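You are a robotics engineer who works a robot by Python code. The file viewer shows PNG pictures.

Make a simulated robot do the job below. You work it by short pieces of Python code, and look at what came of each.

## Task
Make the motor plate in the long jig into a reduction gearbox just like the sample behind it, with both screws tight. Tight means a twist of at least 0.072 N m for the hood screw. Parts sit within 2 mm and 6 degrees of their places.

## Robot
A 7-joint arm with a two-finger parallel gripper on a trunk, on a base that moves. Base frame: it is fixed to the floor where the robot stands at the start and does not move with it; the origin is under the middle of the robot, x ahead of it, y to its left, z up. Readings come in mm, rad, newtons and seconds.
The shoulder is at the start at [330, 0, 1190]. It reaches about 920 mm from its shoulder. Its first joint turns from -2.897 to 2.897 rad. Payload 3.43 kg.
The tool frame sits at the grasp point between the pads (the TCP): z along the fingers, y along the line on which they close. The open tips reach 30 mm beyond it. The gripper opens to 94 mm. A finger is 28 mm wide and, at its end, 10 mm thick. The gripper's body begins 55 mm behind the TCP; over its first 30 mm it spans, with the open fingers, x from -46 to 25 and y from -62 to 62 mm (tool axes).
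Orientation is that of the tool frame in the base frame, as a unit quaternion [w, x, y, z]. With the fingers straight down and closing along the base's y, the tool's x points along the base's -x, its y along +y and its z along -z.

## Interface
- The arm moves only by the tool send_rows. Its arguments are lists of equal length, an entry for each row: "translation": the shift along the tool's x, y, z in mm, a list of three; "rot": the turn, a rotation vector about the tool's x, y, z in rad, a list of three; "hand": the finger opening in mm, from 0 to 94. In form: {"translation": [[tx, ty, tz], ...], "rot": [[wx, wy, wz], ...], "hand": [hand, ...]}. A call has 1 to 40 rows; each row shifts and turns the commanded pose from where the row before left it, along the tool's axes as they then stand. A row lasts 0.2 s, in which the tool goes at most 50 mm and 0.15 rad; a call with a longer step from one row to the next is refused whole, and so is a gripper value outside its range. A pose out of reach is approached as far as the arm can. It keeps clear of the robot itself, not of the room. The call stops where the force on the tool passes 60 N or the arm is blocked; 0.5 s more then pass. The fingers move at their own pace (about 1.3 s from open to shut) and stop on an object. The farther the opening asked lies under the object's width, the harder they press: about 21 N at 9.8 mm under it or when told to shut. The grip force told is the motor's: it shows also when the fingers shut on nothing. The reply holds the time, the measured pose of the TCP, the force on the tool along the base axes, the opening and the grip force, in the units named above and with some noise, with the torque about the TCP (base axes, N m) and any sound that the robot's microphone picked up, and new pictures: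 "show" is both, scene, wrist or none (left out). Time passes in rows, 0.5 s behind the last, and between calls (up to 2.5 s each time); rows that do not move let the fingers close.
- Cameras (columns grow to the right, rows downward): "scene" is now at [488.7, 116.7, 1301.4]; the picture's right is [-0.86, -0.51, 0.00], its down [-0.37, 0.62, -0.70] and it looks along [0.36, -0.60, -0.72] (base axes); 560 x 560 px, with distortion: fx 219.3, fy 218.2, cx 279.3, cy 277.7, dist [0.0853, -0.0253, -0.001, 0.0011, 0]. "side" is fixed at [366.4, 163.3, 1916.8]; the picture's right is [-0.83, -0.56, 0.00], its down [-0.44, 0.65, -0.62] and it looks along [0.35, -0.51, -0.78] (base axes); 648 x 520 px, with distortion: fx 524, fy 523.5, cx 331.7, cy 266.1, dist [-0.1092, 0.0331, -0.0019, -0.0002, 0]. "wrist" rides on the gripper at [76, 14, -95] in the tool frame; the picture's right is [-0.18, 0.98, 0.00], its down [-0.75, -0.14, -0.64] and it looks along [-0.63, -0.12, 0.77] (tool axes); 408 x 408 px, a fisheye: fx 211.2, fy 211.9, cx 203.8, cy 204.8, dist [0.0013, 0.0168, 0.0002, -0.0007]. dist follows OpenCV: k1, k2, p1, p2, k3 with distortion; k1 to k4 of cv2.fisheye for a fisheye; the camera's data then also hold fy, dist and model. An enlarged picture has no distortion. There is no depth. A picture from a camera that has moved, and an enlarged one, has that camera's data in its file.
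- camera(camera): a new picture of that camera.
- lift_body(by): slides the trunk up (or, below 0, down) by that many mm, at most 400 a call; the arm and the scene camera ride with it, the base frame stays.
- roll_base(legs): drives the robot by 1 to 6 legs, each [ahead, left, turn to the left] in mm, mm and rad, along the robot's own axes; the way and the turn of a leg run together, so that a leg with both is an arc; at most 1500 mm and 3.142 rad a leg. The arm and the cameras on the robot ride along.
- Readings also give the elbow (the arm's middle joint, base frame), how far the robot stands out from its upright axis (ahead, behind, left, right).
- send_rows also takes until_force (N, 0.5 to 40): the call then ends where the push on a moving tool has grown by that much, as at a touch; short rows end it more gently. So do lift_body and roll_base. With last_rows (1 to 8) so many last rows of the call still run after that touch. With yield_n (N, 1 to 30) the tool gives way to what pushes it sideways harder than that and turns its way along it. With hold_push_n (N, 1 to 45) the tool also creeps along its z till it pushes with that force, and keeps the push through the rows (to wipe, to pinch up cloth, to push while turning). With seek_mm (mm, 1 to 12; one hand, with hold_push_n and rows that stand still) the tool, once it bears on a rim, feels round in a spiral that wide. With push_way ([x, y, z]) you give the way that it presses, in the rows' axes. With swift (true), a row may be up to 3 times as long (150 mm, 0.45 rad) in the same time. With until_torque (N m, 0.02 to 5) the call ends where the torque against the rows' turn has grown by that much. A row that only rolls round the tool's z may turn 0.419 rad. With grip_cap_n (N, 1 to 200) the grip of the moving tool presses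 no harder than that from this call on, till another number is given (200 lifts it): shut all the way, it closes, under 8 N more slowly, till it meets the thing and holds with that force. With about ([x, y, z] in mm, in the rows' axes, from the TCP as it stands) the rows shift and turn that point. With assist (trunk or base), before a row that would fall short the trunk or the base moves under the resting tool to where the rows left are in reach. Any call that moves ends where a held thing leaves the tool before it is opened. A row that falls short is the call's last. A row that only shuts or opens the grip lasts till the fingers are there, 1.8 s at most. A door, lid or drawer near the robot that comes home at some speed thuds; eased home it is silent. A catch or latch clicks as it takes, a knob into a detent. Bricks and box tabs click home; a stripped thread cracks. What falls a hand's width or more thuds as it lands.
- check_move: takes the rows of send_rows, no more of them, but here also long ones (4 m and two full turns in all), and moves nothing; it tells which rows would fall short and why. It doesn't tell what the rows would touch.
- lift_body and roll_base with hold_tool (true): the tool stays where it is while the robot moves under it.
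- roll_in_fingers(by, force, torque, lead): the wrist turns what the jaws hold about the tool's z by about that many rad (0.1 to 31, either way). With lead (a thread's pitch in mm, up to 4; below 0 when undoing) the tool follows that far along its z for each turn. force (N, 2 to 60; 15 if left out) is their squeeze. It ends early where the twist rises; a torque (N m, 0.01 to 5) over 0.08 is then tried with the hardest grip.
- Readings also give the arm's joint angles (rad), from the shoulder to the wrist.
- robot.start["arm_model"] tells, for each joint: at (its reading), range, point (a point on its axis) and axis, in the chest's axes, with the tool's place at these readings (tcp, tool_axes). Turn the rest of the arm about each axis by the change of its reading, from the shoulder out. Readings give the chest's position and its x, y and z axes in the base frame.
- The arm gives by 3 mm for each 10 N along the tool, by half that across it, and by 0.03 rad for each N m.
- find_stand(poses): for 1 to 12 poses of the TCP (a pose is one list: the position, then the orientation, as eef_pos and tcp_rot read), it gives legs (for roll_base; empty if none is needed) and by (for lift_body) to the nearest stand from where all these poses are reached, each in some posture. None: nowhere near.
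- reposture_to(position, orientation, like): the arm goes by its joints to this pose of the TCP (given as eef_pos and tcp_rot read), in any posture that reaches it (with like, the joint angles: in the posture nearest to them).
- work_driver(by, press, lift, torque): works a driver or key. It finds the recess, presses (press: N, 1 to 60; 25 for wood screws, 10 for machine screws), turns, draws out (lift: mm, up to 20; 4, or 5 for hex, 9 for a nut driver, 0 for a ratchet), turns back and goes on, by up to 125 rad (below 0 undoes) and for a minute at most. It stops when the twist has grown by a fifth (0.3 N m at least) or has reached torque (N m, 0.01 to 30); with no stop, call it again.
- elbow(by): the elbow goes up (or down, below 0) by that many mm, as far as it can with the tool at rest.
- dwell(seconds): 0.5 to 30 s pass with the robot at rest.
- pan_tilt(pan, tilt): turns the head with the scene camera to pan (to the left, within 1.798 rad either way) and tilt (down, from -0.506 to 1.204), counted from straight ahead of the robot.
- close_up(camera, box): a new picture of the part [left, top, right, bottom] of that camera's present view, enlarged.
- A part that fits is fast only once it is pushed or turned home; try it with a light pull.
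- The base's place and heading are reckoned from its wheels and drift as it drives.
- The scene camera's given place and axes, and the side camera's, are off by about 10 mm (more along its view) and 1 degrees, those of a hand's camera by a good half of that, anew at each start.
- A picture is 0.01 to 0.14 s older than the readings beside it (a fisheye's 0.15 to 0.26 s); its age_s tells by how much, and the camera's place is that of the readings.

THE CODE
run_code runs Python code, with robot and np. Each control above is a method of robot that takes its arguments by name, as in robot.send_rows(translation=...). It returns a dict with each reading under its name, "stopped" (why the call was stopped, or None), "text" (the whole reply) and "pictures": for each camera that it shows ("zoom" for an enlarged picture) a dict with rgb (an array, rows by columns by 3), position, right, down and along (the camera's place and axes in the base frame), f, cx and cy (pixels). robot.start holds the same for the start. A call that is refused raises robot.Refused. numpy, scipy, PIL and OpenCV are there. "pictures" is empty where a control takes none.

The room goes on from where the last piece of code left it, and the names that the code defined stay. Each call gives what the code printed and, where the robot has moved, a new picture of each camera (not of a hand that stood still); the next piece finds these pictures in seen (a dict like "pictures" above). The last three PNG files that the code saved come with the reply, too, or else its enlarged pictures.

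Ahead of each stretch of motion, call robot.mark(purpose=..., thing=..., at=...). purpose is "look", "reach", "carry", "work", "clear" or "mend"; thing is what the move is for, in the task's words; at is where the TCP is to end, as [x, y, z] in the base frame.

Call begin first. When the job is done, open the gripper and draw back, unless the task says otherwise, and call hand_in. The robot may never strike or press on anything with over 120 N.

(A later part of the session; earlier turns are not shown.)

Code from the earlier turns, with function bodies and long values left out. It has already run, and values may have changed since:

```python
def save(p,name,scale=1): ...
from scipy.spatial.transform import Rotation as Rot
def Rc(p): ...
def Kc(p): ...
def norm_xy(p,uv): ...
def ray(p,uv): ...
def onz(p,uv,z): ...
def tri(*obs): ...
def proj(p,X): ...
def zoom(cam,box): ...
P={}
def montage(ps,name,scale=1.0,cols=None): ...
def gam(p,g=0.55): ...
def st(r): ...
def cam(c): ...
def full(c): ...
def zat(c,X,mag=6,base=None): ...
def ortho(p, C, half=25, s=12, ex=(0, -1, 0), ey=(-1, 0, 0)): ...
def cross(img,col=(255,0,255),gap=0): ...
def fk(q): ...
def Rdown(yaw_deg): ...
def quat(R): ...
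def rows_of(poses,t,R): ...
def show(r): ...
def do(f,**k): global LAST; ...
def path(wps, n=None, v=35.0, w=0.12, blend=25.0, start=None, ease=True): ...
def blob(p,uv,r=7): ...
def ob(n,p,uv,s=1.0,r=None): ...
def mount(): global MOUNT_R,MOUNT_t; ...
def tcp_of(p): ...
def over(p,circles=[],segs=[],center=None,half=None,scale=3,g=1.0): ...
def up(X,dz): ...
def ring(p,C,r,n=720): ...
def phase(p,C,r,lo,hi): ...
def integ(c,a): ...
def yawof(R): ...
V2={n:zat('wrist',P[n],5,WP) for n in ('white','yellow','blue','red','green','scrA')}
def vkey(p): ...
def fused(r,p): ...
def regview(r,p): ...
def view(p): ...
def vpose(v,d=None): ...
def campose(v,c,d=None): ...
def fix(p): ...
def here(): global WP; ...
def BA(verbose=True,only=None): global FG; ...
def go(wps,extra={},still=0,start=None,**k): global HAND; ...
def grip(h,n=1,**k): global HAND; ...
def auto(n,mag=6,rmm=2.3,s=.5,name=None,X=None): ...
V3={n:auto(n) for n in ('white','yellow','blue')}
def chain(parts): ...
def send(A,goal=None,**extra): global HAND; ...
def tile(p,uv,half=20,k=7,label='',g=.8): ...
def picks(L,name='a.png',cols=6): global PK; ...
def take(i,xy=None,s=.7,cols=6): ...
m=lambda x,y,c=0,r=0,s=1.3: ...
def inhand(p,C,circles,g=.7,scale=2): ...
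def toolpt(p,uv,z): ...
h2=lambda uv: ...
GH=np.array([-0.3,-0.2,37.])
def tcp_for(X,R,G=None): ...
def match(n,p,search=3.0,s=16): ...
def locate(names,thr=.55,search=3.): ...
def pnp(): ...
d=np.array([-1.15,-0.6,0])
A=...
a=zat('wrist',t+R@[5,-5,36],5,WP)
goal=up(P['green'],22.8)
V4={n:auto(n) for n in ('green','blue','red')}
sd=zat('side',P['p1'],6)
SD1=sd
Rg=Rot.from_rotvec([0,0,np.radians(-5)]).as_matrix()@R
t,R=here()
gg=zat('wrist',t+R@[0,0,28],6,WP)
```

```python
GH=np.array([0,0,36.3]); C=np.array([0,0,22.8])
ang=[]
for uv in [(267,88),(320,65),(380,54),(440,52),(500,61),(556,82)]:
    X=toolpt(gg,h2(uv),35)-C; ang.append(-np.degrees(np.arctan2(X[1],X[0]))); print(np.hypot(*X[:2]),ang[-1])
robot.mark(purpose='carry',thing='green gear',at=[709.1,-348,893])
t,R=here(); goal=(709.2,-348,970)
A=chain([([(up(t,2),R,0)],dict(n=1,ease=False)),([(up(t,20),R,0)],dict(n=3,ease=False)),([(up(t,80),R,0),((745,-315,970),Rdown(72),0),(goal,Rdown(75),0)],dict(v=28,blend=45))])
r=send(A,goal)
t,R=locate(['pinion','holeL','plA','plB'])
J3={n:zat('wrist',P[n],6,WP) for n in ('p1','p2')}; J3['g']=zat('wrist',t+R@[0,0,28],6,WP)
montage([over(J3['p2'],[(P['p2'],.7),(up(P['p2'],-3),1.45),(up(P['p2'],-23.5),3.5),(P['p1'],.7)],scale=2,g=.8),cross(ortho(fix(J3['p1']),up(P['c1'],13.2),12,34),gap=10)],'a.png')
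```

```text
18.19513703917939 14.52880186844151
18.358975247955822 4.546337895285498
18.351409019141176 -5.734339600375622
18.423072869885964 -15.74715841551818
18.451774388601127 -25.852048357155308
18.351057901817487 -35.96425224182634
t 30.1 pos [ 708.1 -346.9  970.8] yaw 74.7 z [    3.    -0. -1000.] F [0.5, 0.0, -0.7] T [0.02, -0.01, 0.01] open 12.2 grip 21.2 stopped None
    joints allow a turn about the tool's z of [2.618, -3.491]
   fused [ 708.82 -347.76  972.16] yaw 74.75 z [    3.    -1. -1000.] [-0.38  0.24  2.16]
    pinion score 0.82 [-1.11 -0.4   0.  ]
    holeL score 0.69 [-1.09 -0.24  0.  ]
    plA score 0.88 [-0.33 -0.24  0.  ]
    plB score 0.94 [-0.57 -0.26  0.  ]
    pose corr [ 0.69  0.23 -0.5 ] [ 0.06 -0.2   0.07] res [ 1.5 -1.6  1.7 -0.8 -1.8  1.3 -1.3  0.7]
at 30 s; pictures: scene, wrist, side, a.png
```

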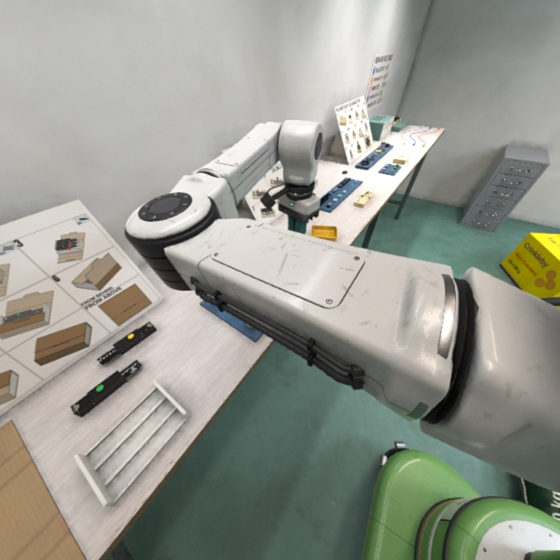

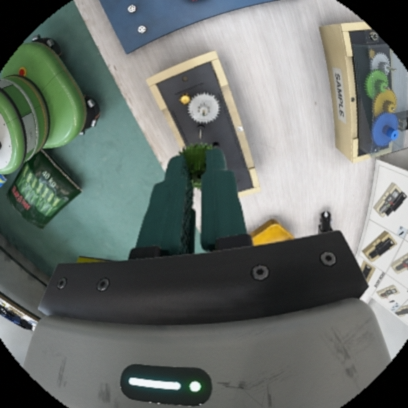

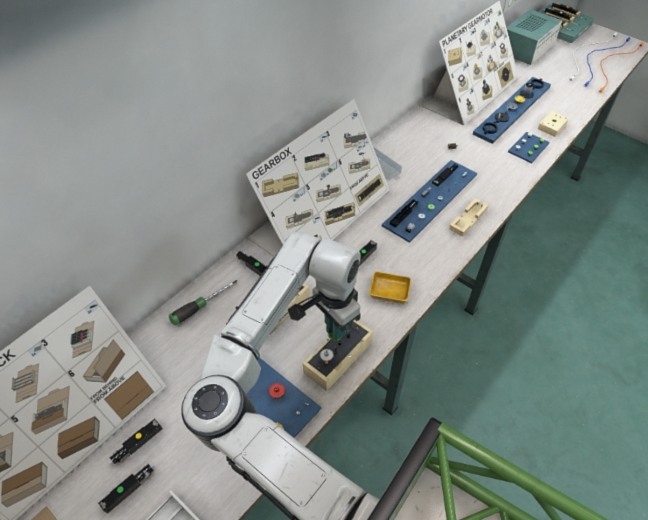

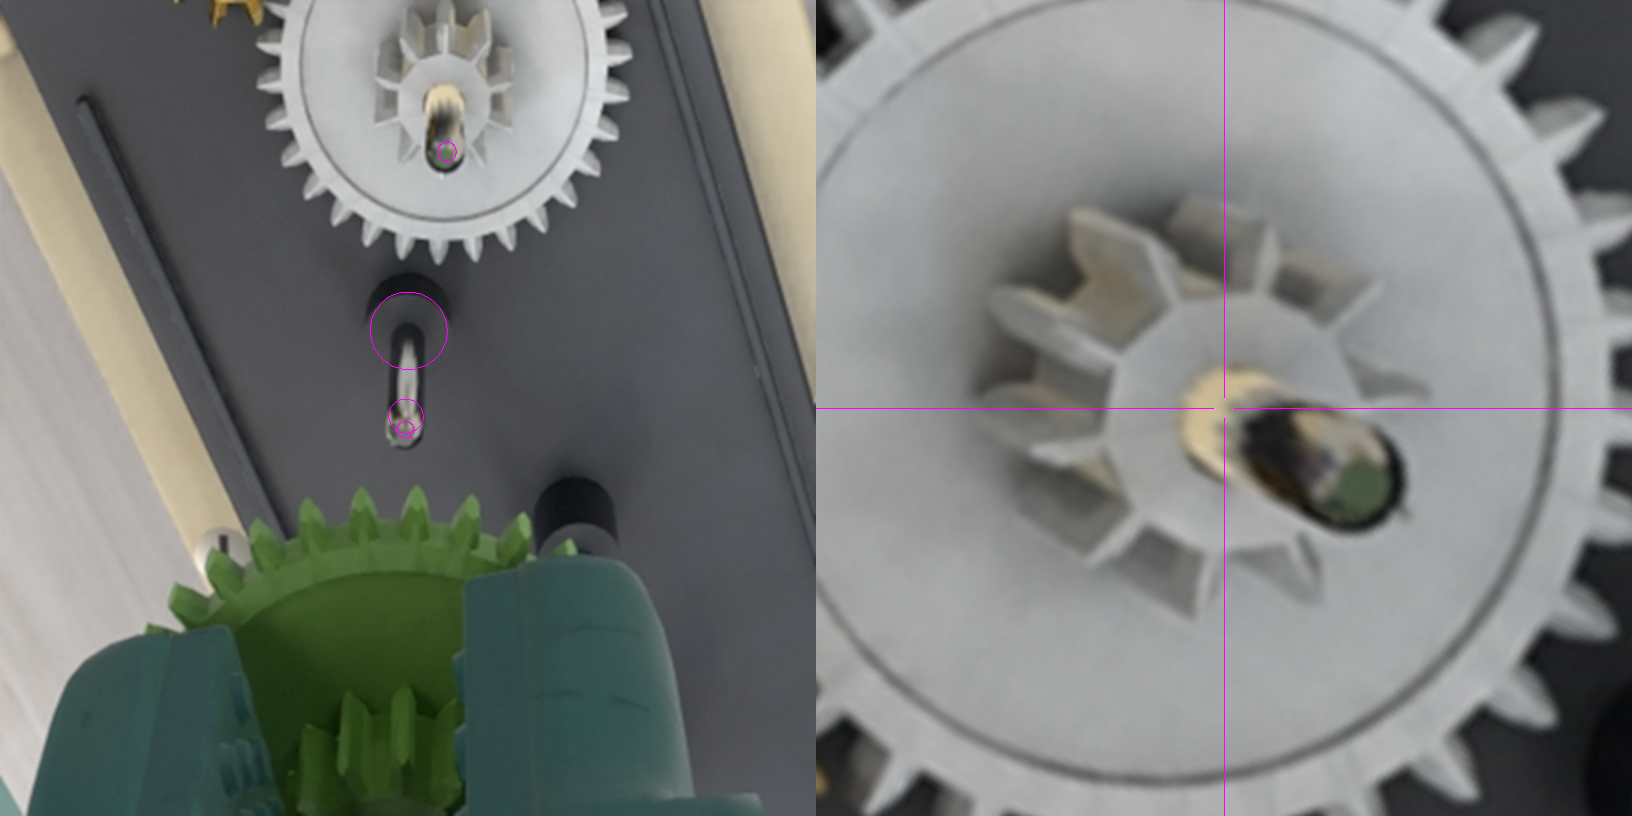

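```python
def ray_r(p,uv,C,r):
    o,d=ray(fix(p),uv); a=d[:2]@d[:2]; b=2*(o-C)[:2]@d[:2]; c=(o-C)[:2]@(o-C)[:2]-r*r; s=(-b-np.sqrt(b*b-4*a*c))/(2*a); X=o+s*d-C; return X[2],np.degrees(np.arctan2(X[1],X[0]))
for uv in [(1194,39),(1233,25),(1275,19),(1317,22),(1359,33)]: print(ray_r(V4['green'],((uv[0]-972+.5)/1.5-.5,(uv[1]+.5)/1.5-.5),P['green'],17.5))
GH=np.array([0.1,0,37.3]); T2=P['p2']+[-.05,-.25,.3]
t,R=here()
r=go([(tcp_for(up(T2,6),R),R,0)],v=14)
t,R=locate(['pinion','holeL','plA','plB']); print(t+R@GH-T2)
save(over(zat('wrist',t+R@[15,0,50],4,WP),[(P['p1'],.7),(up(P['p2'],-23.5),3.5)],scale=2,g=.8),'a.png')
```

```text
(np.float64(-14.38481354107796), np.float64(80.29160759445303))
(np.float64(-14.76302843641372), np.float64(69.75515861720028))
(np.float64(-14.976332022697875), np.float64(58.92521692117881))
(np.float64(-14.946361339102964), np.float64(48.158215840980844))
(np.float64(-14.951445331891023), np.float64(36.983103030965694))
t 31.9 pos [ 709.6 -347.9  920.9] yaw 74.6 z [    0.     0. -1000.] F [0.7, -0.7, -1.2] T [0.03, -0.04, -0.01] open 12.2 grip 20.8 stopped None
    joints allow a turn about the tool's z of [2.618, -3.491]
   fused [ 708.6  -348.88  922.56] yaw 74.71 z [   -0.    -1. -1000.]  err to goal [-0.41 -0.58 -0.76]
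    pinion score 0.83 [-1.03 -0.09  0.  ]
    holeL score 0.77 [-1.13 -0.07  0.  ]
    plA score 0.90 [-0.59 -0.08  0.  ]
    plB score 0.95 [-0.4 -0.3  0. ]
    pose corr [ 0.79  0.09 -0.2 ] [ 0.1   0.01 -0.08] res [ 1.6 -0.4  2.2 -1.  -1.2  1.1 -3.4  0.3]
[ 0.26 -0.5   5.04]
at 32 s; pictures: scene, wrist, side, a.png
```

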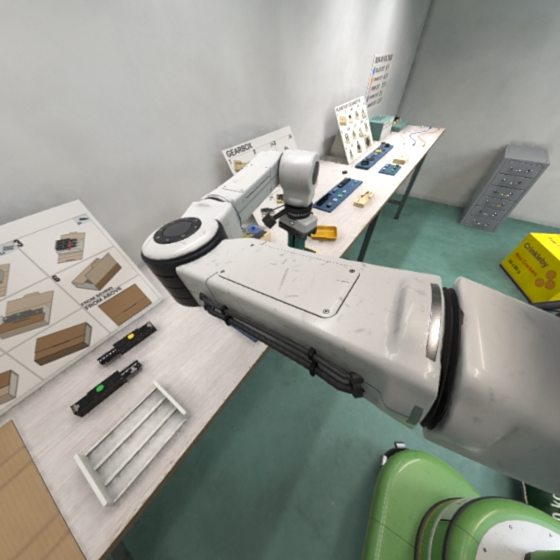

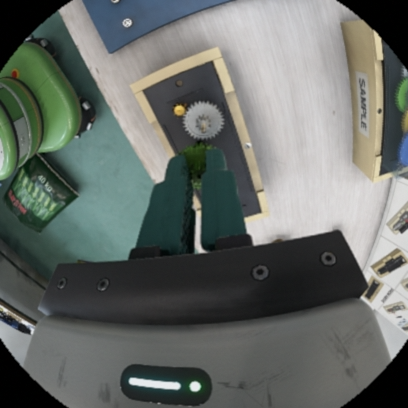

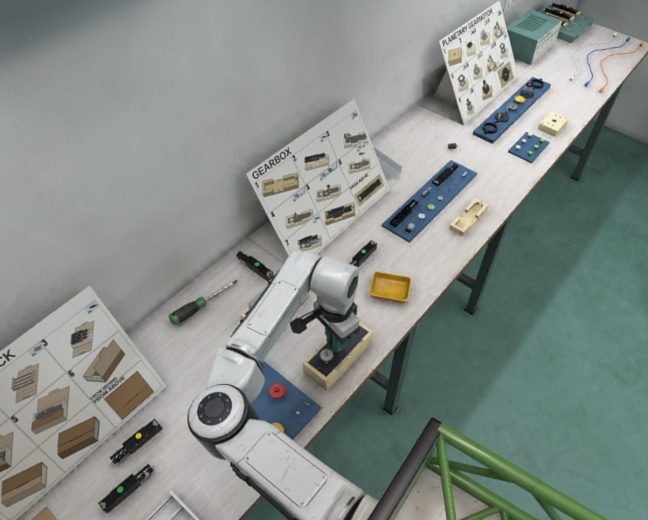

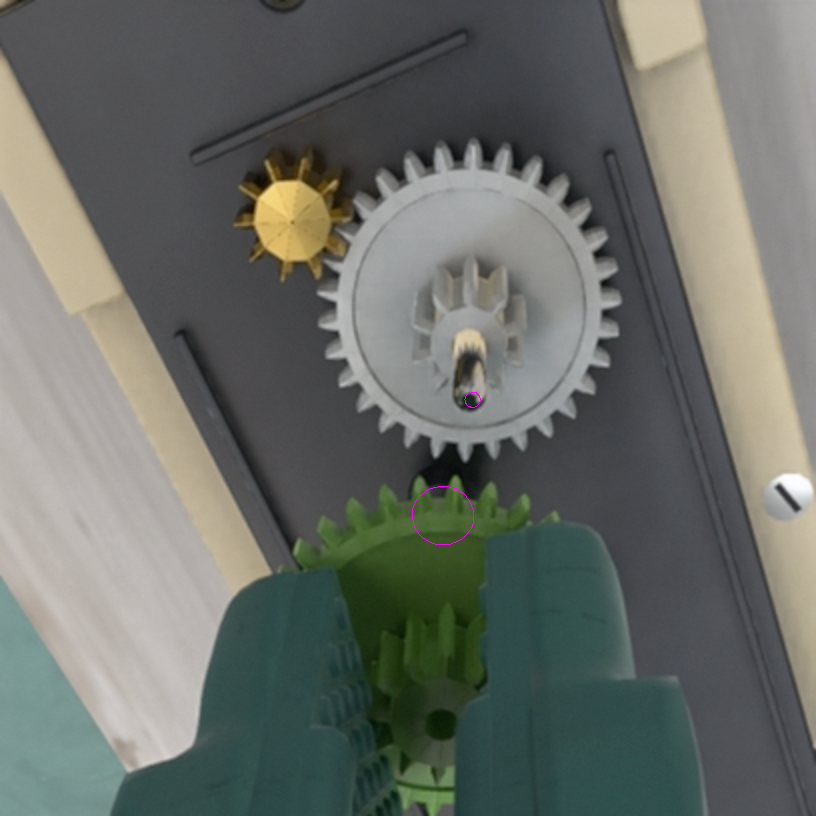

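```python
def slide(d,free,depth,f=5,h=0):
    t,R=here(); d=np.array([d[0],d[1],0.]); L=free+depth
    parts=[([(t+d+[0,0,-(free-2)],R,h)],dict(n=2,ease=False)),([(t+d+[0,0,-free-2.5],R,h)],dict(n=3,ease=False))]
    parts.append(([(t+d+[0,0,-L+2],R,h)],dict(n=int(np.ceil((depth-4.5)/3)),ease=False)))
    parts.append(([(t+d+[0,0,-L-2.5],R,h)],dict(n=3,ease=False)))
    return send(chain(parts),until_force=f)
r=slide((-.4,.5),5,23.7)
t,R=locate(['pinion','holeL','plA','plB']); print(t+R@GH-T2)
a=zat('wrist',t+R@[8,0,36],4,WP); sd=zat('side',P['p1'],6); montage([sd,gam(a,.7)],'b.png',1.5)
```

```text
t 33.5 pos [ 708.2 -348.   915.9] yaw 74.6 z [    0.     0. -1000.] F [-0.3, 0.6, 1.9] T [0.03, 0.0, 0.03] open 12.2 grip 20.6 stopped stopped in row 6: the force on the tool changed by as much as was asked; the commanded pose now lies on the row's line, as far along as the tool got
    joints allow a turn about the tool's z of [2.618, -3.491]
    stopped in row 6 the force on the tool changed by as much as was asked; the commanded pose now lies on the row's line, as far along as the tool got
   fused [ 707.76 -348.87  917.58] yaw 74.70 z [   -0.    -1. -1000.] 
    pinion score 0.84 [-1.06 -0.12  0.  ]
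    holeL score 0.74 [-1.11  0.06  0.  ]
    plA score 0.89 [-0.34  0.08  0.  ]
    plB score 0.95 [-0.56 -0.01  0.  ]
    pose corr [ 0.66 -0.05 -0.77] [-0.1   0.12  0.04] res [ 1.6 -1.3  2.5 -1.  -1.8  1.7 -2.4  0.8]
[-0.7  -0.63 -0.51]
at 34 s; pictures: scene, wrist, side, b.png
```

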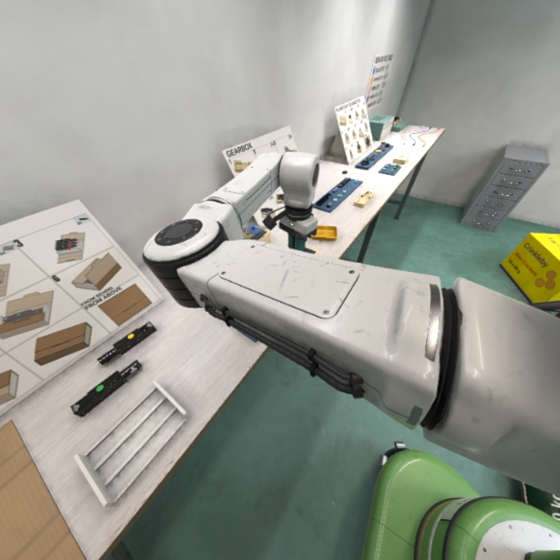

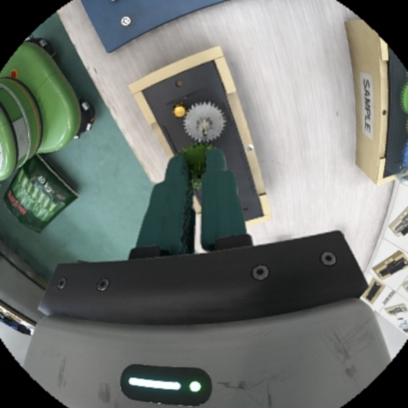

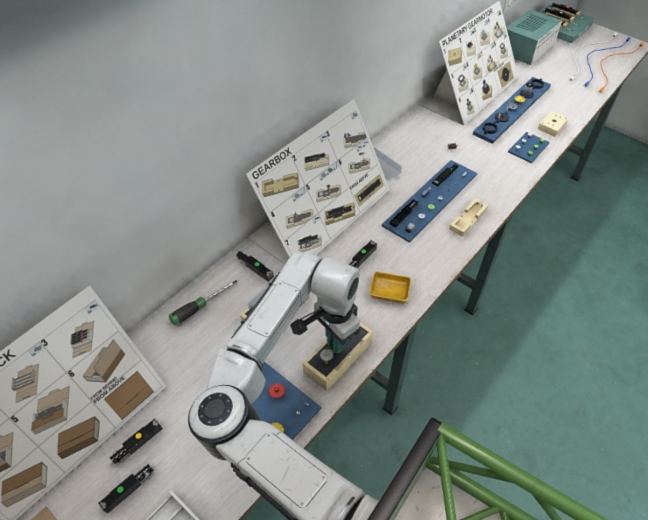

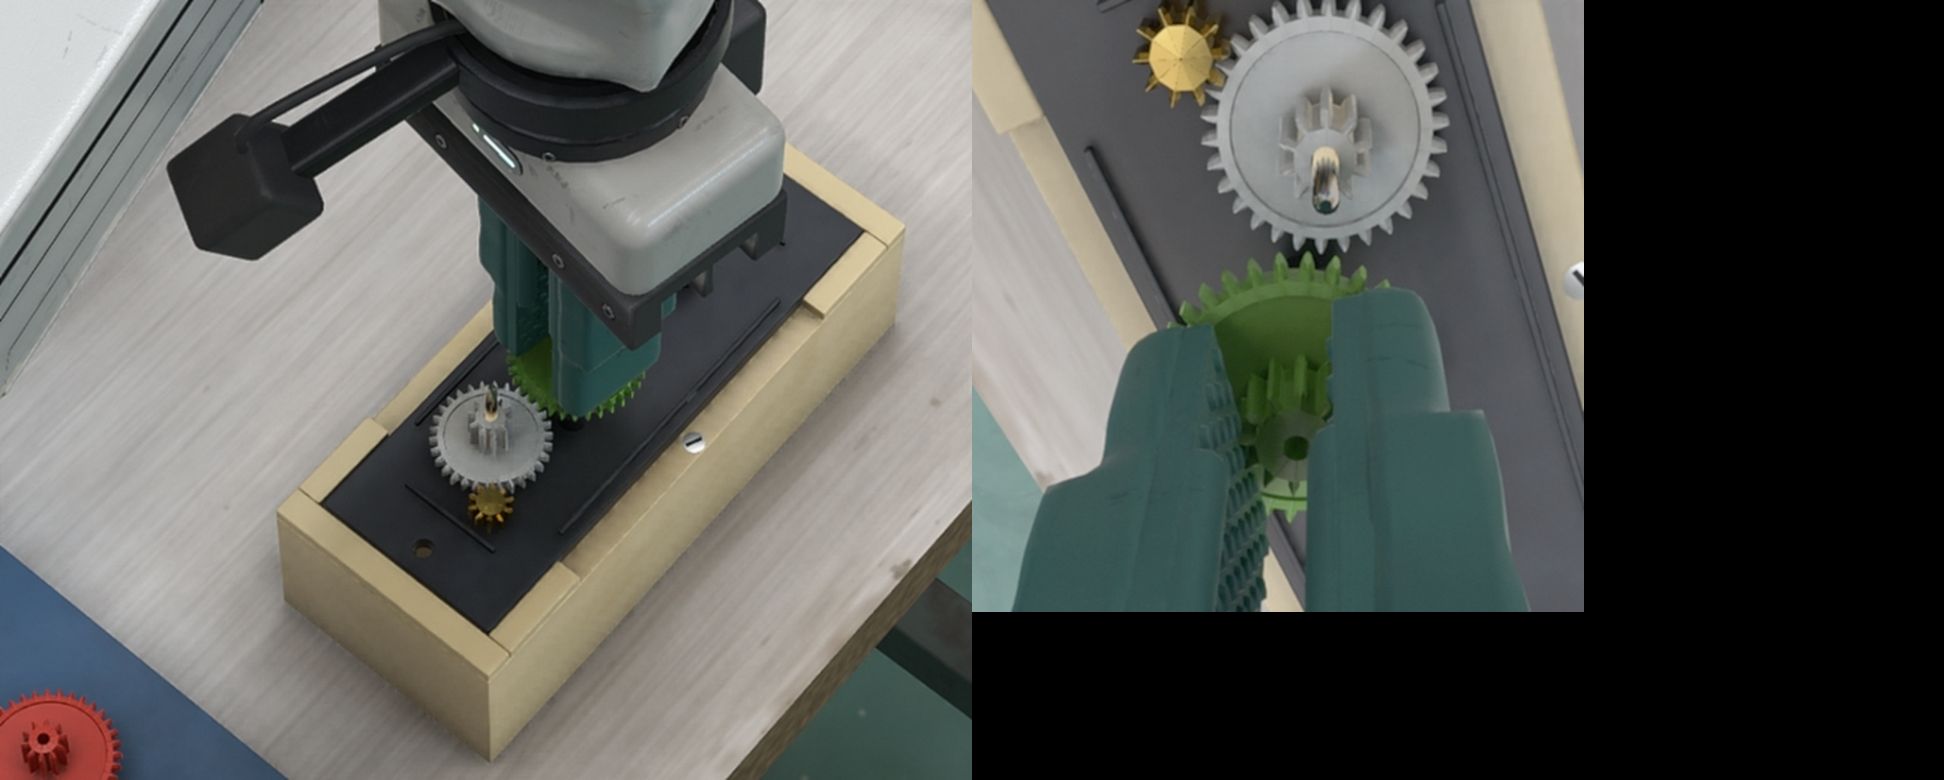

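```python
def slide2(d,depth,f=5,h=0):
    t,R=here(); d=np.array([d[0],d[1],0.])
    A=chain([([(t+d+[0,0,.4],R,h)],dict(n=2,ease=False)),([(t+d+[0,0,-3],R,h)],dict(n=3,ease=False)),([(t+d+[0,0,-depth+2],R,h)],dict(n=int(np.ceil((depth-5)/3)),ease=False)),([(t+d+[0,0,-depth-2.5],R,h)],dict(n=3,ease=False))])
    return send(A,until_force=f)
r=slide2((.55,.6),23.2)
t,R=locate(['pinion','holeL','plA','plB']); print(t+R@GH-T2)
a=zat('wrist',t+R@[8,0,36],4,WP); sd=zat('side',P['p1'],6); montage([sd,gam(a,.7)],'b.png',1.5)
```

```text
t 37.3 pos [ 708.8 -347.7  894.3] yaw 74.6 z [    0.     0. -1000.] F [0.5, 0.9, 1.3] T [0.01, 0.01, 0.03] open 12.2 grip 20.9 stopped stopped in row 15: the force on the tool changed by as much as was asked; the commanded pose now lies on the row's line, as far along as the tool got
    joints allow a turn about the tool's z of [2.618, -3.491]
    stopped in row 15 the force on the tool changed by as much as was asked; the commanded pose now lies on the row's line, as far along as the tool got
   fused [ 708.6  -347.91  895.56] yaw 74.68 z [    1.    -1. -1000.] 
    pinion score 0.78 [-0.81 -0.31  0.  ]
    holeL score 0.75 [-0.75 -0.09  0.  ]
    plA score 0.91 [0.1  0.21 0.  ]
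    plB score 0.95 [-0.45  0.16  0.  ]
    pose corr [ 0.21 -0.12 -1.62] [-0.15  0.37  0.18] res [ 1.2 -1.7  1.7 -2.2 -1.2  2.7 -2.2  1.8]
[ -0.29   0.26 -23.38]
at 37 s; pictures: scene, wrist, side, b.png
```

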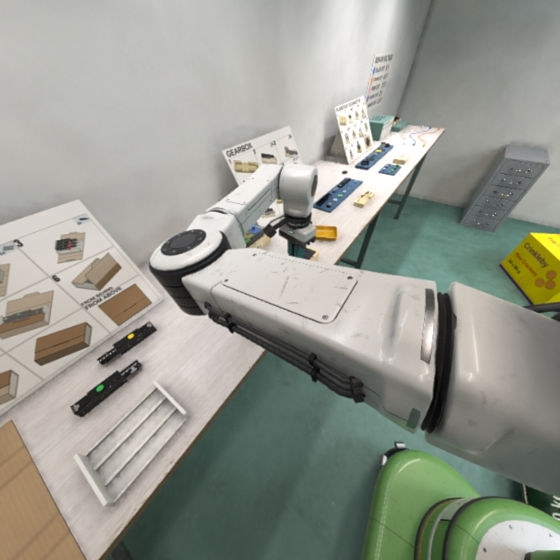

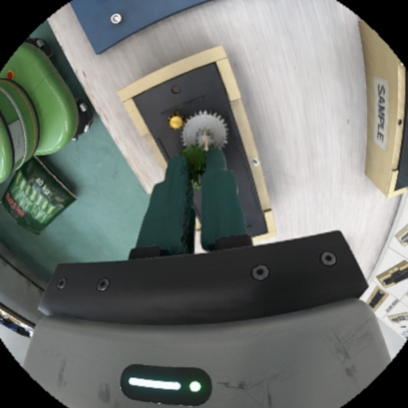

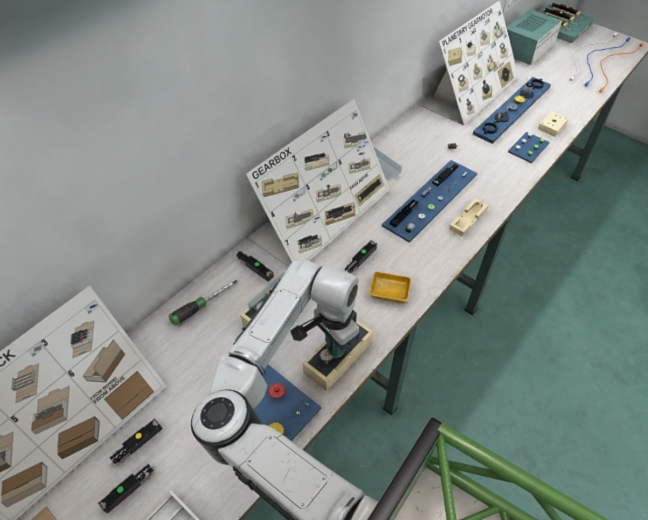

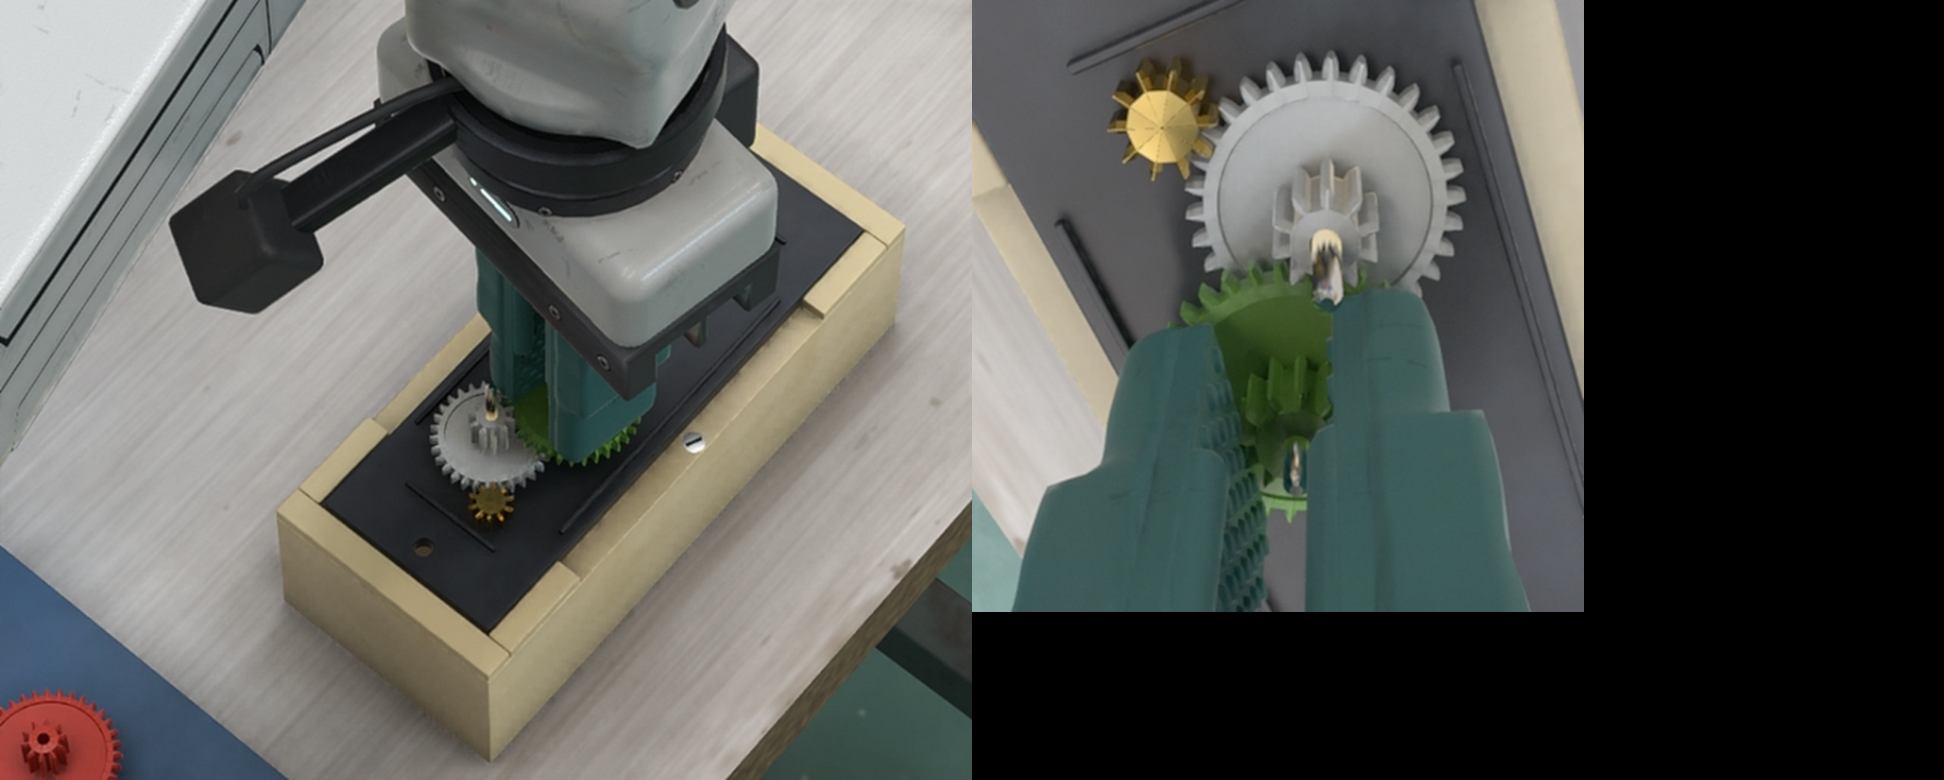

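```python
t,R=here()
robot.mark(purpose='clear',thing='green gear',at=list(map(float,up(t,45))))
r=grip(28)
goal=up(P['yellow'],22.8); Rg=Rdown(75.5)
robot.mark(purpose='reach',thing='yellow gear',at=list(map(float,goal)))
r=go([(up(t,52),R,28),((716,-170,925),Rg,28),(up(goal,38),Rg,28),(up(goal,11),Rg,28)],v=26,blend=22)
t,R=here()
V5={n:auto(n) for n in ('yellow','blue')}
t,R=pnp(); print(t,R.T@(P['yellow']-t))
SD2=zat('side',P['p2'],6)
r=go([(goal,R,28)],n=4)
r=grip(0)
t,R=here()
gy=zat('wrist',t+R@[0,0,28],6,WP)
montage([inhand(gy,(0,0,22.8),[(0,1.55),(0,4.75),(14.9,20)]),SD2],'a.png')
```

```text
t 38.0 pos [ 709.1 -347.7  893.8] yaw 74.6 z [    0.     0. -1000.] F [0.4, -0.3, 0.2] T [0.01, -0.02, -0.01] open 28.2 grip 0.0 stopped None
    mean force [-0.31, 0.02, 0.59]
    joints allow a turn about the tool's z of [2.618, -3.491]
t 41.5 pos [ 717.4 -128.5  861.4] yaw 75.6 z [   -4.     2. -1000.] F [0.1, 0.3, -0.2] T [-0.03, -0.01, -0.02] open 28.2 grip 0.0 stopped None
    joints allow a turn about the tool's z of [2.443, -3.84]
   fused [ 717.06 -128.48  863.3 ] yaw 75.73 z [   -2.     2. -1000.]  err to goal [-0.23  0.33 -0.63]
yellow pred [206.74 211.55] found [211.02 209.08]
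blue pred [186.54 230.26] found [192.74 227.55]
    pose corr [-0.7  -0.3  -0.44] [-0.02  0.29 -0.45] res [ 0.  -0.1 -0.2  0.2]
[ 716.36 -128.78  862.87] [ 0.16  1.01 32.73]
t 42.6 pos [ 717.6 -128.2  849.7] yaw 75.6 z [   -4.     2. -1000.] F [0.8, -0.3, -0.1] T [0.02, 0.0, -0.02] open 28.2 grip 0.1 stopped None
    joints allow a turn about the tool's z of [2.443, -3.84]
   fused [ 717.37 -129.27  852.61] yaw 75.73 z [   -3.     2. -1000.]  err to goal [ 0.08 -0.46 -0.32]
t 43.6 pos [ 717.3 -128.7  852.9] yaw 75.6 z [   -4.     2. -1000.] F [0.5, 0.6, 0.1] T [0.01, -0.01, 0.03] open 12.4 grip 20.6 stopped None
    mean force [0.24, 0.0, 0.12]
    joints allow a turn about the tool's z of [2.443, -3.84]
at 44 s; pictures: scene, wrist, side, a.png
```

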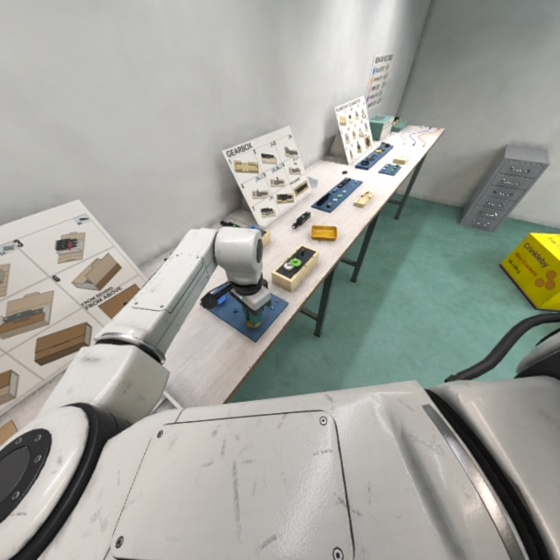

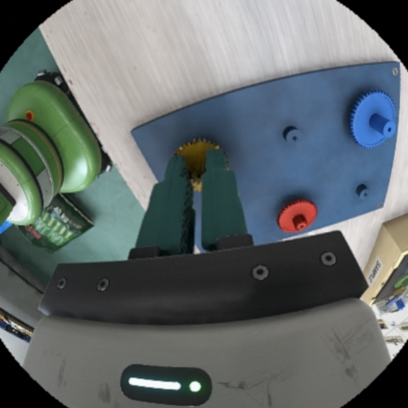

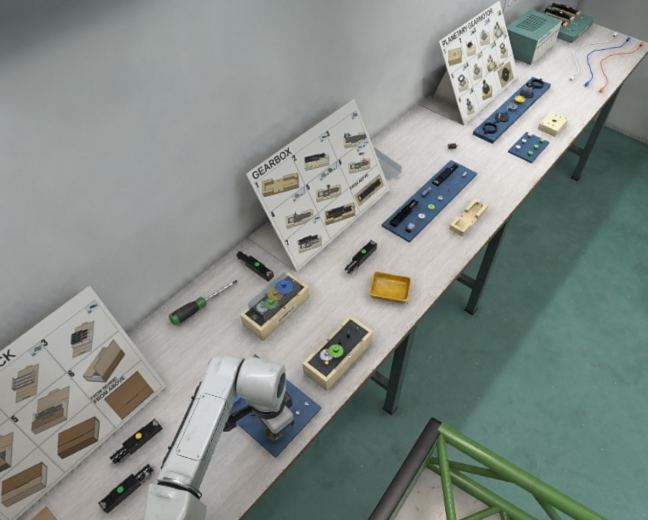

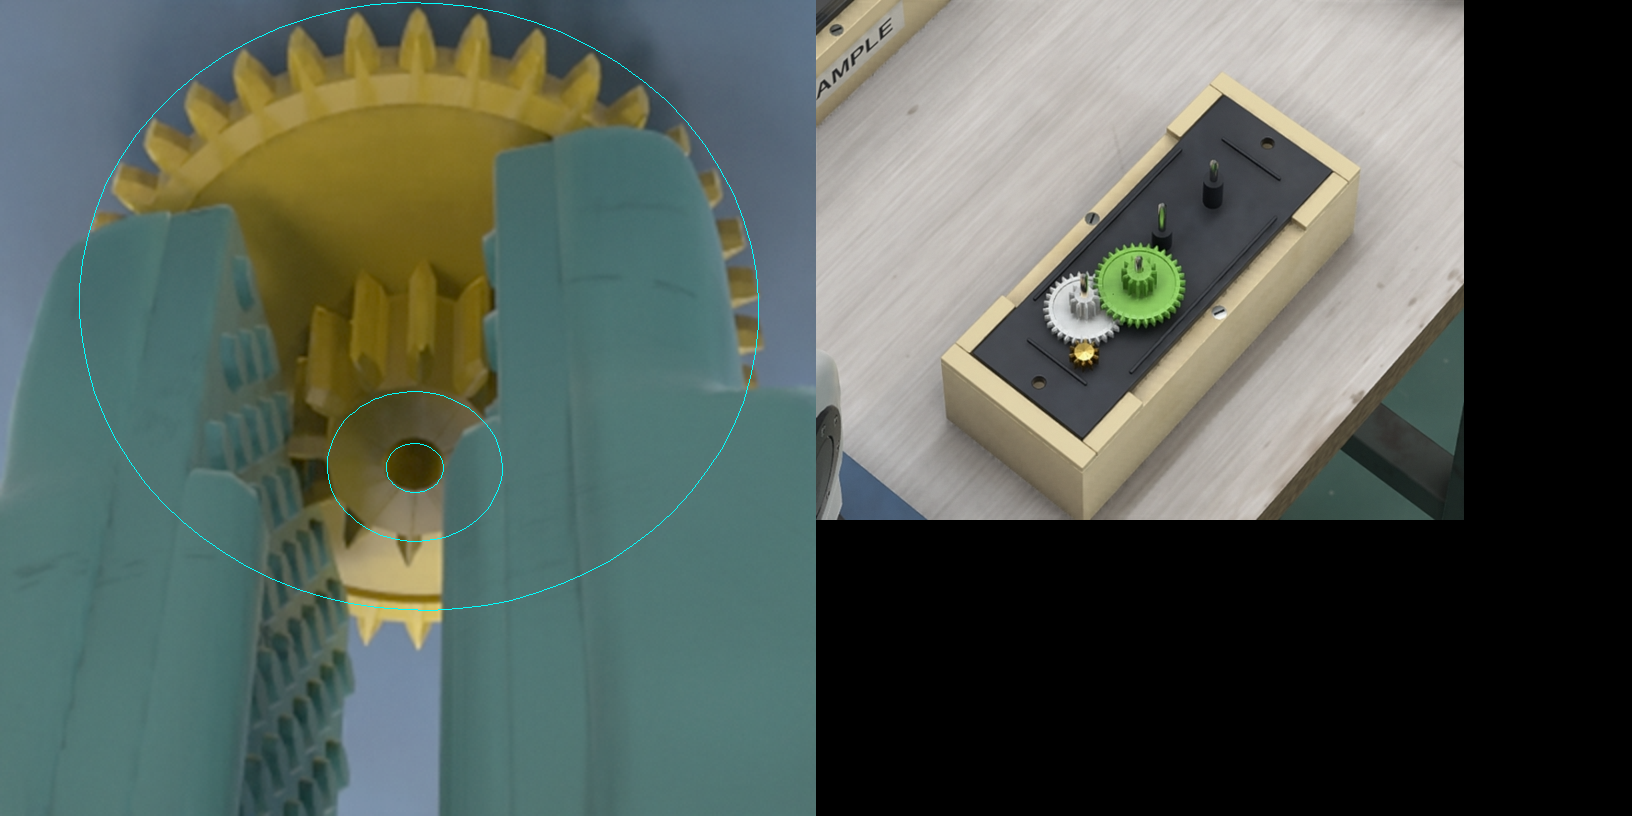

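```python
def tang(p,uv,z,C):
    X=toolpt(p,h2(uv),z)-C; return -np.degrees(np.arctan2(X[1],X[0]))
gp=tang(gg,(425,357),23.3,np.array([0,0,0])); gp2=tang(gg,(409,563),23.3,np.array([0,0,0])); print(gp,gp2)
C=toolpt(gy,h2((413,464)),22.8); print(C)
ya=[tang(gy,uv,37.5,C) for uv in [(297,26),(357,10),(418,7),(480,13),(541,29)]]; print(ya)
def meshyaw(prev_tooth,Np,Pa,Pb,inh,N,want):
    az=np.degrees(np.arctan2(*(Pb-Pa)[[1,0]])); pp=360/Np; off=(prev_tooth-az+pp/2)%pp-pp/2
    tooth=az+180-off*Np/N+180/N; pitch=360/N; y=tooth-inh; return y+np.round((want-y)/pitch)*pitch
yy=meshyaw(74.7+gp,12,P['p2'],P['p3'],np.mean(ya),38,90); print(yy)
GH=np.array([C[0],C[1],37.5]); T3=P['p3']+[-.05,-.25,.3]
robot.mark(purpose='carry',thing='yellow gear',at=[714.8,-372.5,899])
t,R=here(); goal=(T3[0],T3[1],975)
A=chain([([(up(t,2),R,0)],dict(n=1,ease=False)),([(up(t,20),R,0)],dict(n=3,ease=False)),([(up(t,70),R,0),((715,-300,975),Rdown(yy-3),0),(goal,Rdown(yy),0)],dict(v=28,blend=45))])
r=send(A,goal)
t,R=locate(['pinion','holeL','plA','plB'])
J4={n:zat('wrist',P[n],6,WP) for n in ('p2','p3')}
montage([over(J4['p3'],[(P['p3'],.7),(up(P['p3'],-3),1.45),(up(P['p3'],-18),3.5),(P['p2'],.7)],scale=2,g=.8),cross(ortho(fix(J4['p2']),up(P['p2'],-8.6),12,34),gap=10)],'a.png')
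```

```text
-16.869418249919768 164.76496259492563
[ 0.28 -0.04 22.8 ]
[np.float64(7.300070238433322), np.float64(-2.6263556288307366), np.float64(-12.260332810115544), np.float64(-22.092225019231403), np.float64(-32.112215328651835)]
87.05460767765506
t 47.6 pos [ 714.2 -370.5  975.5] yaw 86.6 z [    4.    -7. -1000.] F [0.0, 0.7, 0.5] T [0.02, -0.01, -0.02] open 12.3 grip 20.7 stopped None
    joints allow a turn about the tool's z of [2.793, -3.316]
   fused [ 714.3  -371.54  976.67] yaw 86.67 z [    7.    -7. -1000.] [-0.5   1.09  1.67]
    pinion score 0.79 [-1.35 -2.35  0.  ]
    holeL score 0.68 [-1.39 -2.23  0.  ]
    plA score 0.90 [-0.75 -1.86  0.  ]
    plB score 0.95 [-0.9  -1.94  0.  ]
    pose corr [ 0.98  2.02 -0.51] [ 0.41 -0.37 -0.24] res [ 0.9 -2.2  1.3 -1.7 -1.1  1.7 -0.8  1. ]
at 48 s; pictures: scene, wrist, side, a.png
```

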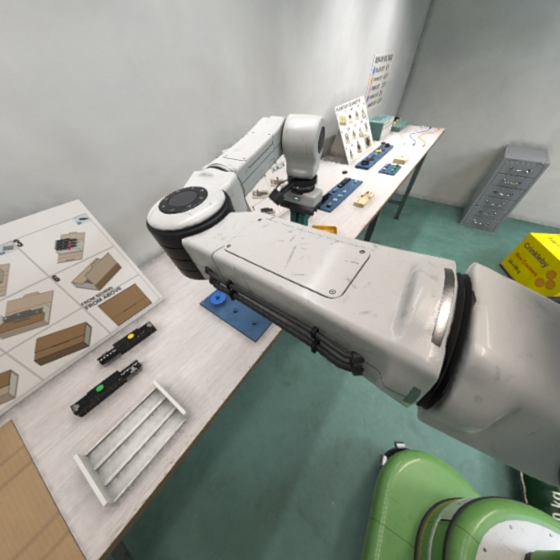

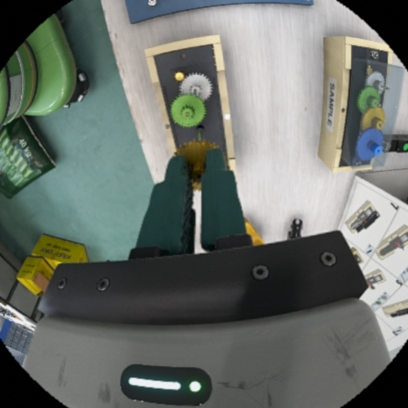

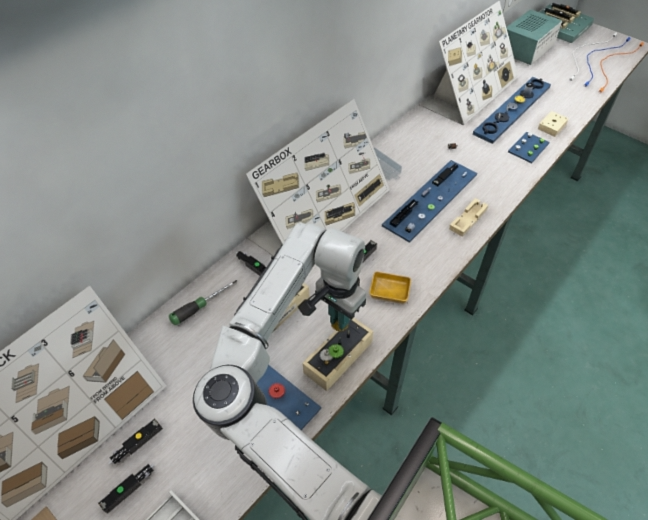

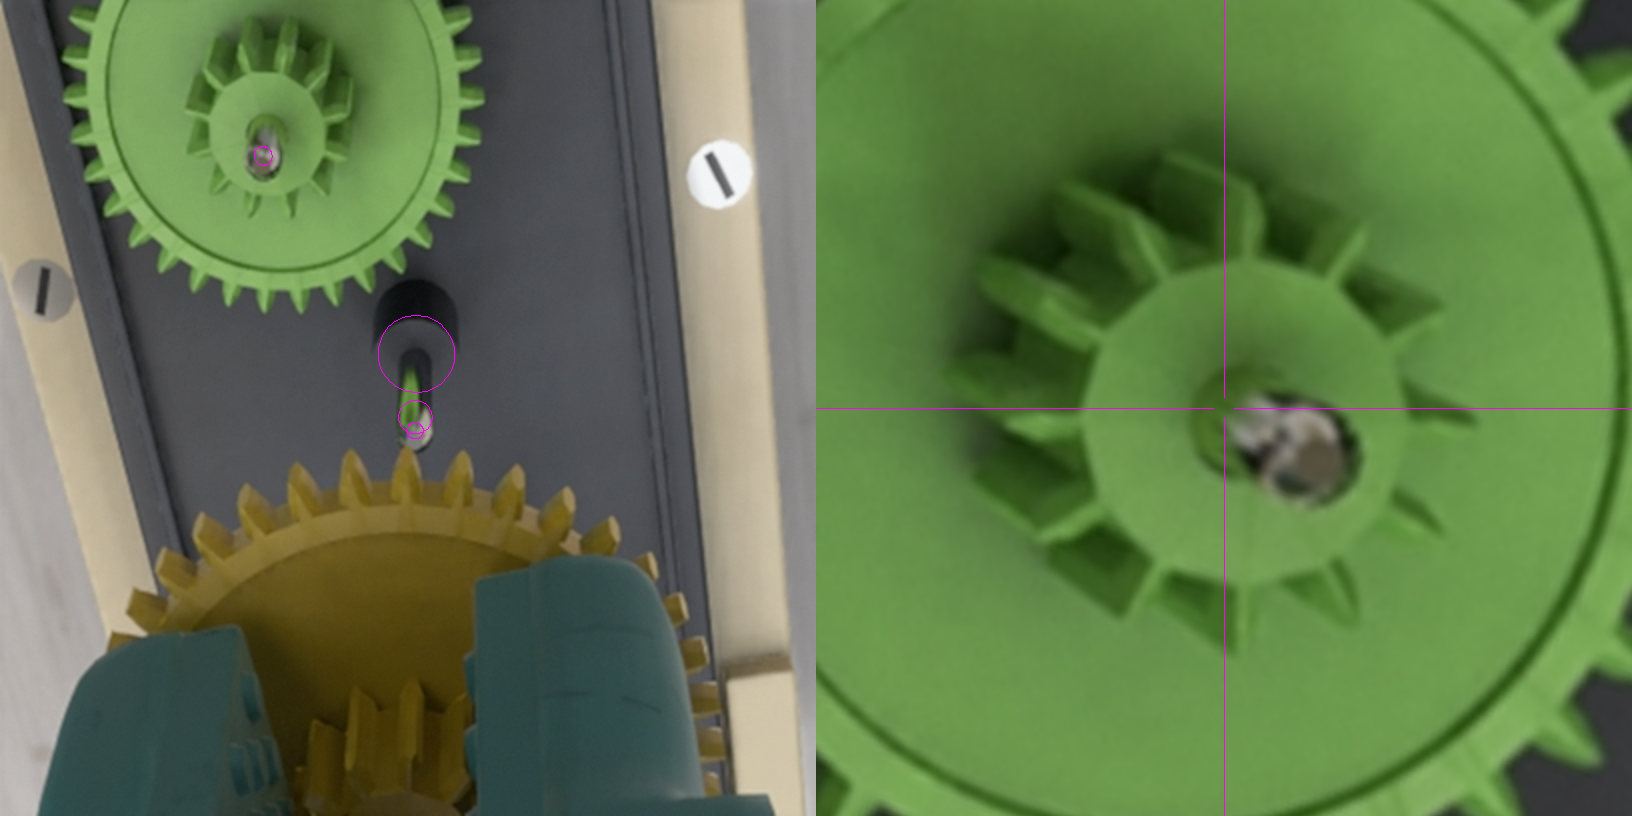

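```python
v=view(WP); t,R=v['t']+[.5,.3,-.6],v['R']
Rg=R@Rot.from_rotvec(Rot.from_matrix(R.T@Rdown(87)).as_rotvec()*.7).as_matrix()
r=go([(tcp_for(up(T3,3.5),Rg),Rg,0)],v=14,start=(t,R),still=1)
t,R=locate(['pinion','holeL','plA','plB']); print(t+R@GH-T3)
save(over(zat('wrist',t+R@[25,0,50],4,WP),[(P['p1'],.7),(P['p2'],.7),(up(P['p3'],-18),3.5)],scale=2,g=.8),'a.png')
```

```text
t 49.3 pos [ 713.8 -374.4  919.3] yaw 87.2 z [    4.     1. -1000.] F [0.1, -1.0, -0.5] T [0.01, 0.01, 0.01] open 12.3 grip 21.1 stopped None
    joints allow a turn about the tool's z of [2.793, -3.316]
   fused [ 713.84 -373.49  921.46] yaw 87.24 z [    3.     0. -1000.]  err to goal [-0.91 -0.65  0.42]
    pinion score 0.80 [ 0.02 -1.17  0.  ]
    holeL score 0.70 [-0.17 -1.19  0.  ]
    plA score 0.91 [ 0.13 -0.88  0.  ]
    plB score 0.95 [ 0.66 -1.22  0.  ]
    pose corr [-0.09  1.08  0.03] [ 0.3   0.26 -0.36] res [ 0.3 -0.8  1.4 -1.3 -0.1  2.  -3.4  0.4]
[-0.95  0.54  3.96]
at 49 s; pictures: scene, wrist, side, a.png
```

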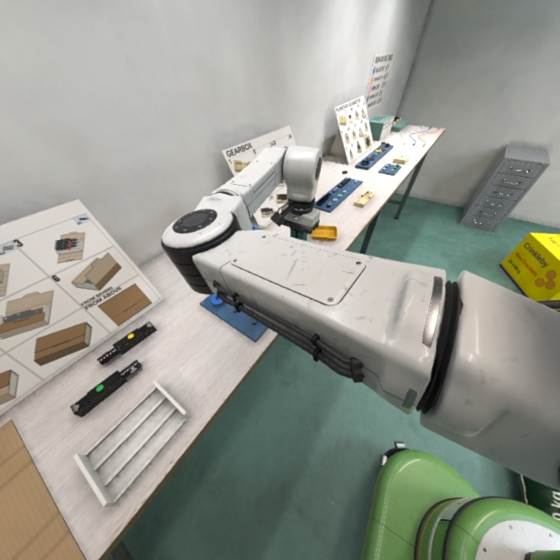

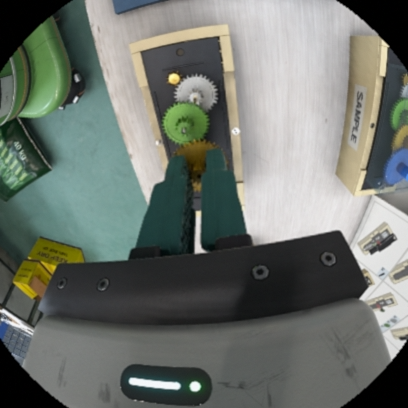

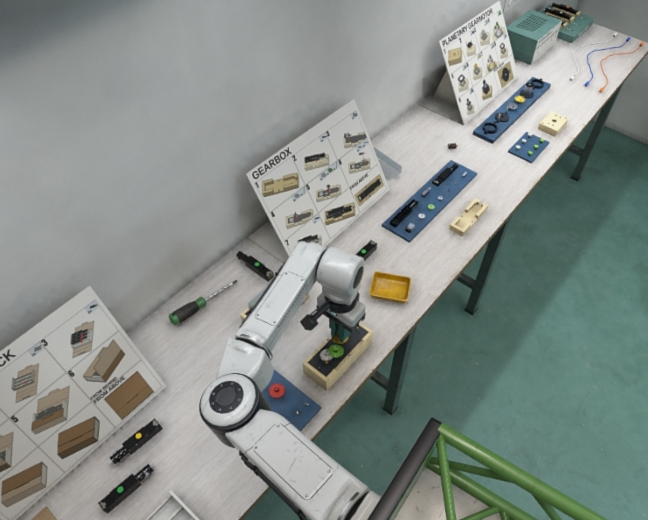

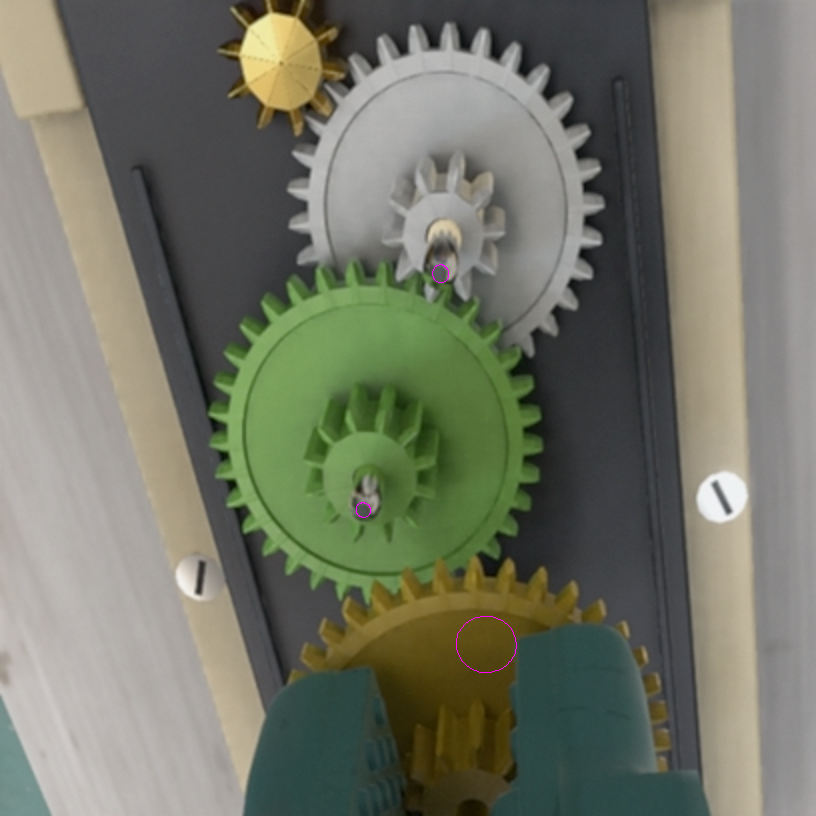

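```python
r=slide((.85,-.45),4,18.2,f=6)
t,R=locate(['pinion','holeL','plA','plB']); print(t+R@GH-T3)
a=zat('wrist',t+R@[8,0,36],4,WP); sd=zat('side',P['p2'],6); montage([sd,gam(a,.7)],'b.png',1.5)
```

```text
t 52.5 pos [ 714.4 -373.1  896.3] yaw 87.2 z [    4.     1. -1000.] F [0.5, 0.9, 0.4] T [0.04, 0.03, -0.03] open 12.3 grip 21.0 stopped stopped in row 13: the force on the tool changed by as much as was asked; the commanded pose now lies on the row's line, as far along as the tool got
    joints allow a turn about the tool's z of [2.793, -3.316]
    stopped in row 13 the force on the tool changed by as much as was asked; the commanded pose now lies on the row's line, as far along as the tool got
   fused [ 713.88 -373.24  899.23] yaw 87.14 z [    4.     2. -1000.] 
    pinion score 0.80 [-0.85 -0.08  0.  ]
    holeL score 0.72 [-0.91  0.01  0.  ]
    plA score 0.88 [-0.11  0.75  0.  ]
    plB score 0.93 [-0.26  0.52  0.  ]
    pose corr [ 0.42 -0.14 -1.37] [-0.47  0.28 -0.23] res [ 0.9 -2.2  1.7 -3.5 -0.7  5.1 -3.1  2.8]
[ -0.4   -0.41 -19.67]
at 52 s; pictures: scene, wrist, side, b.png
```

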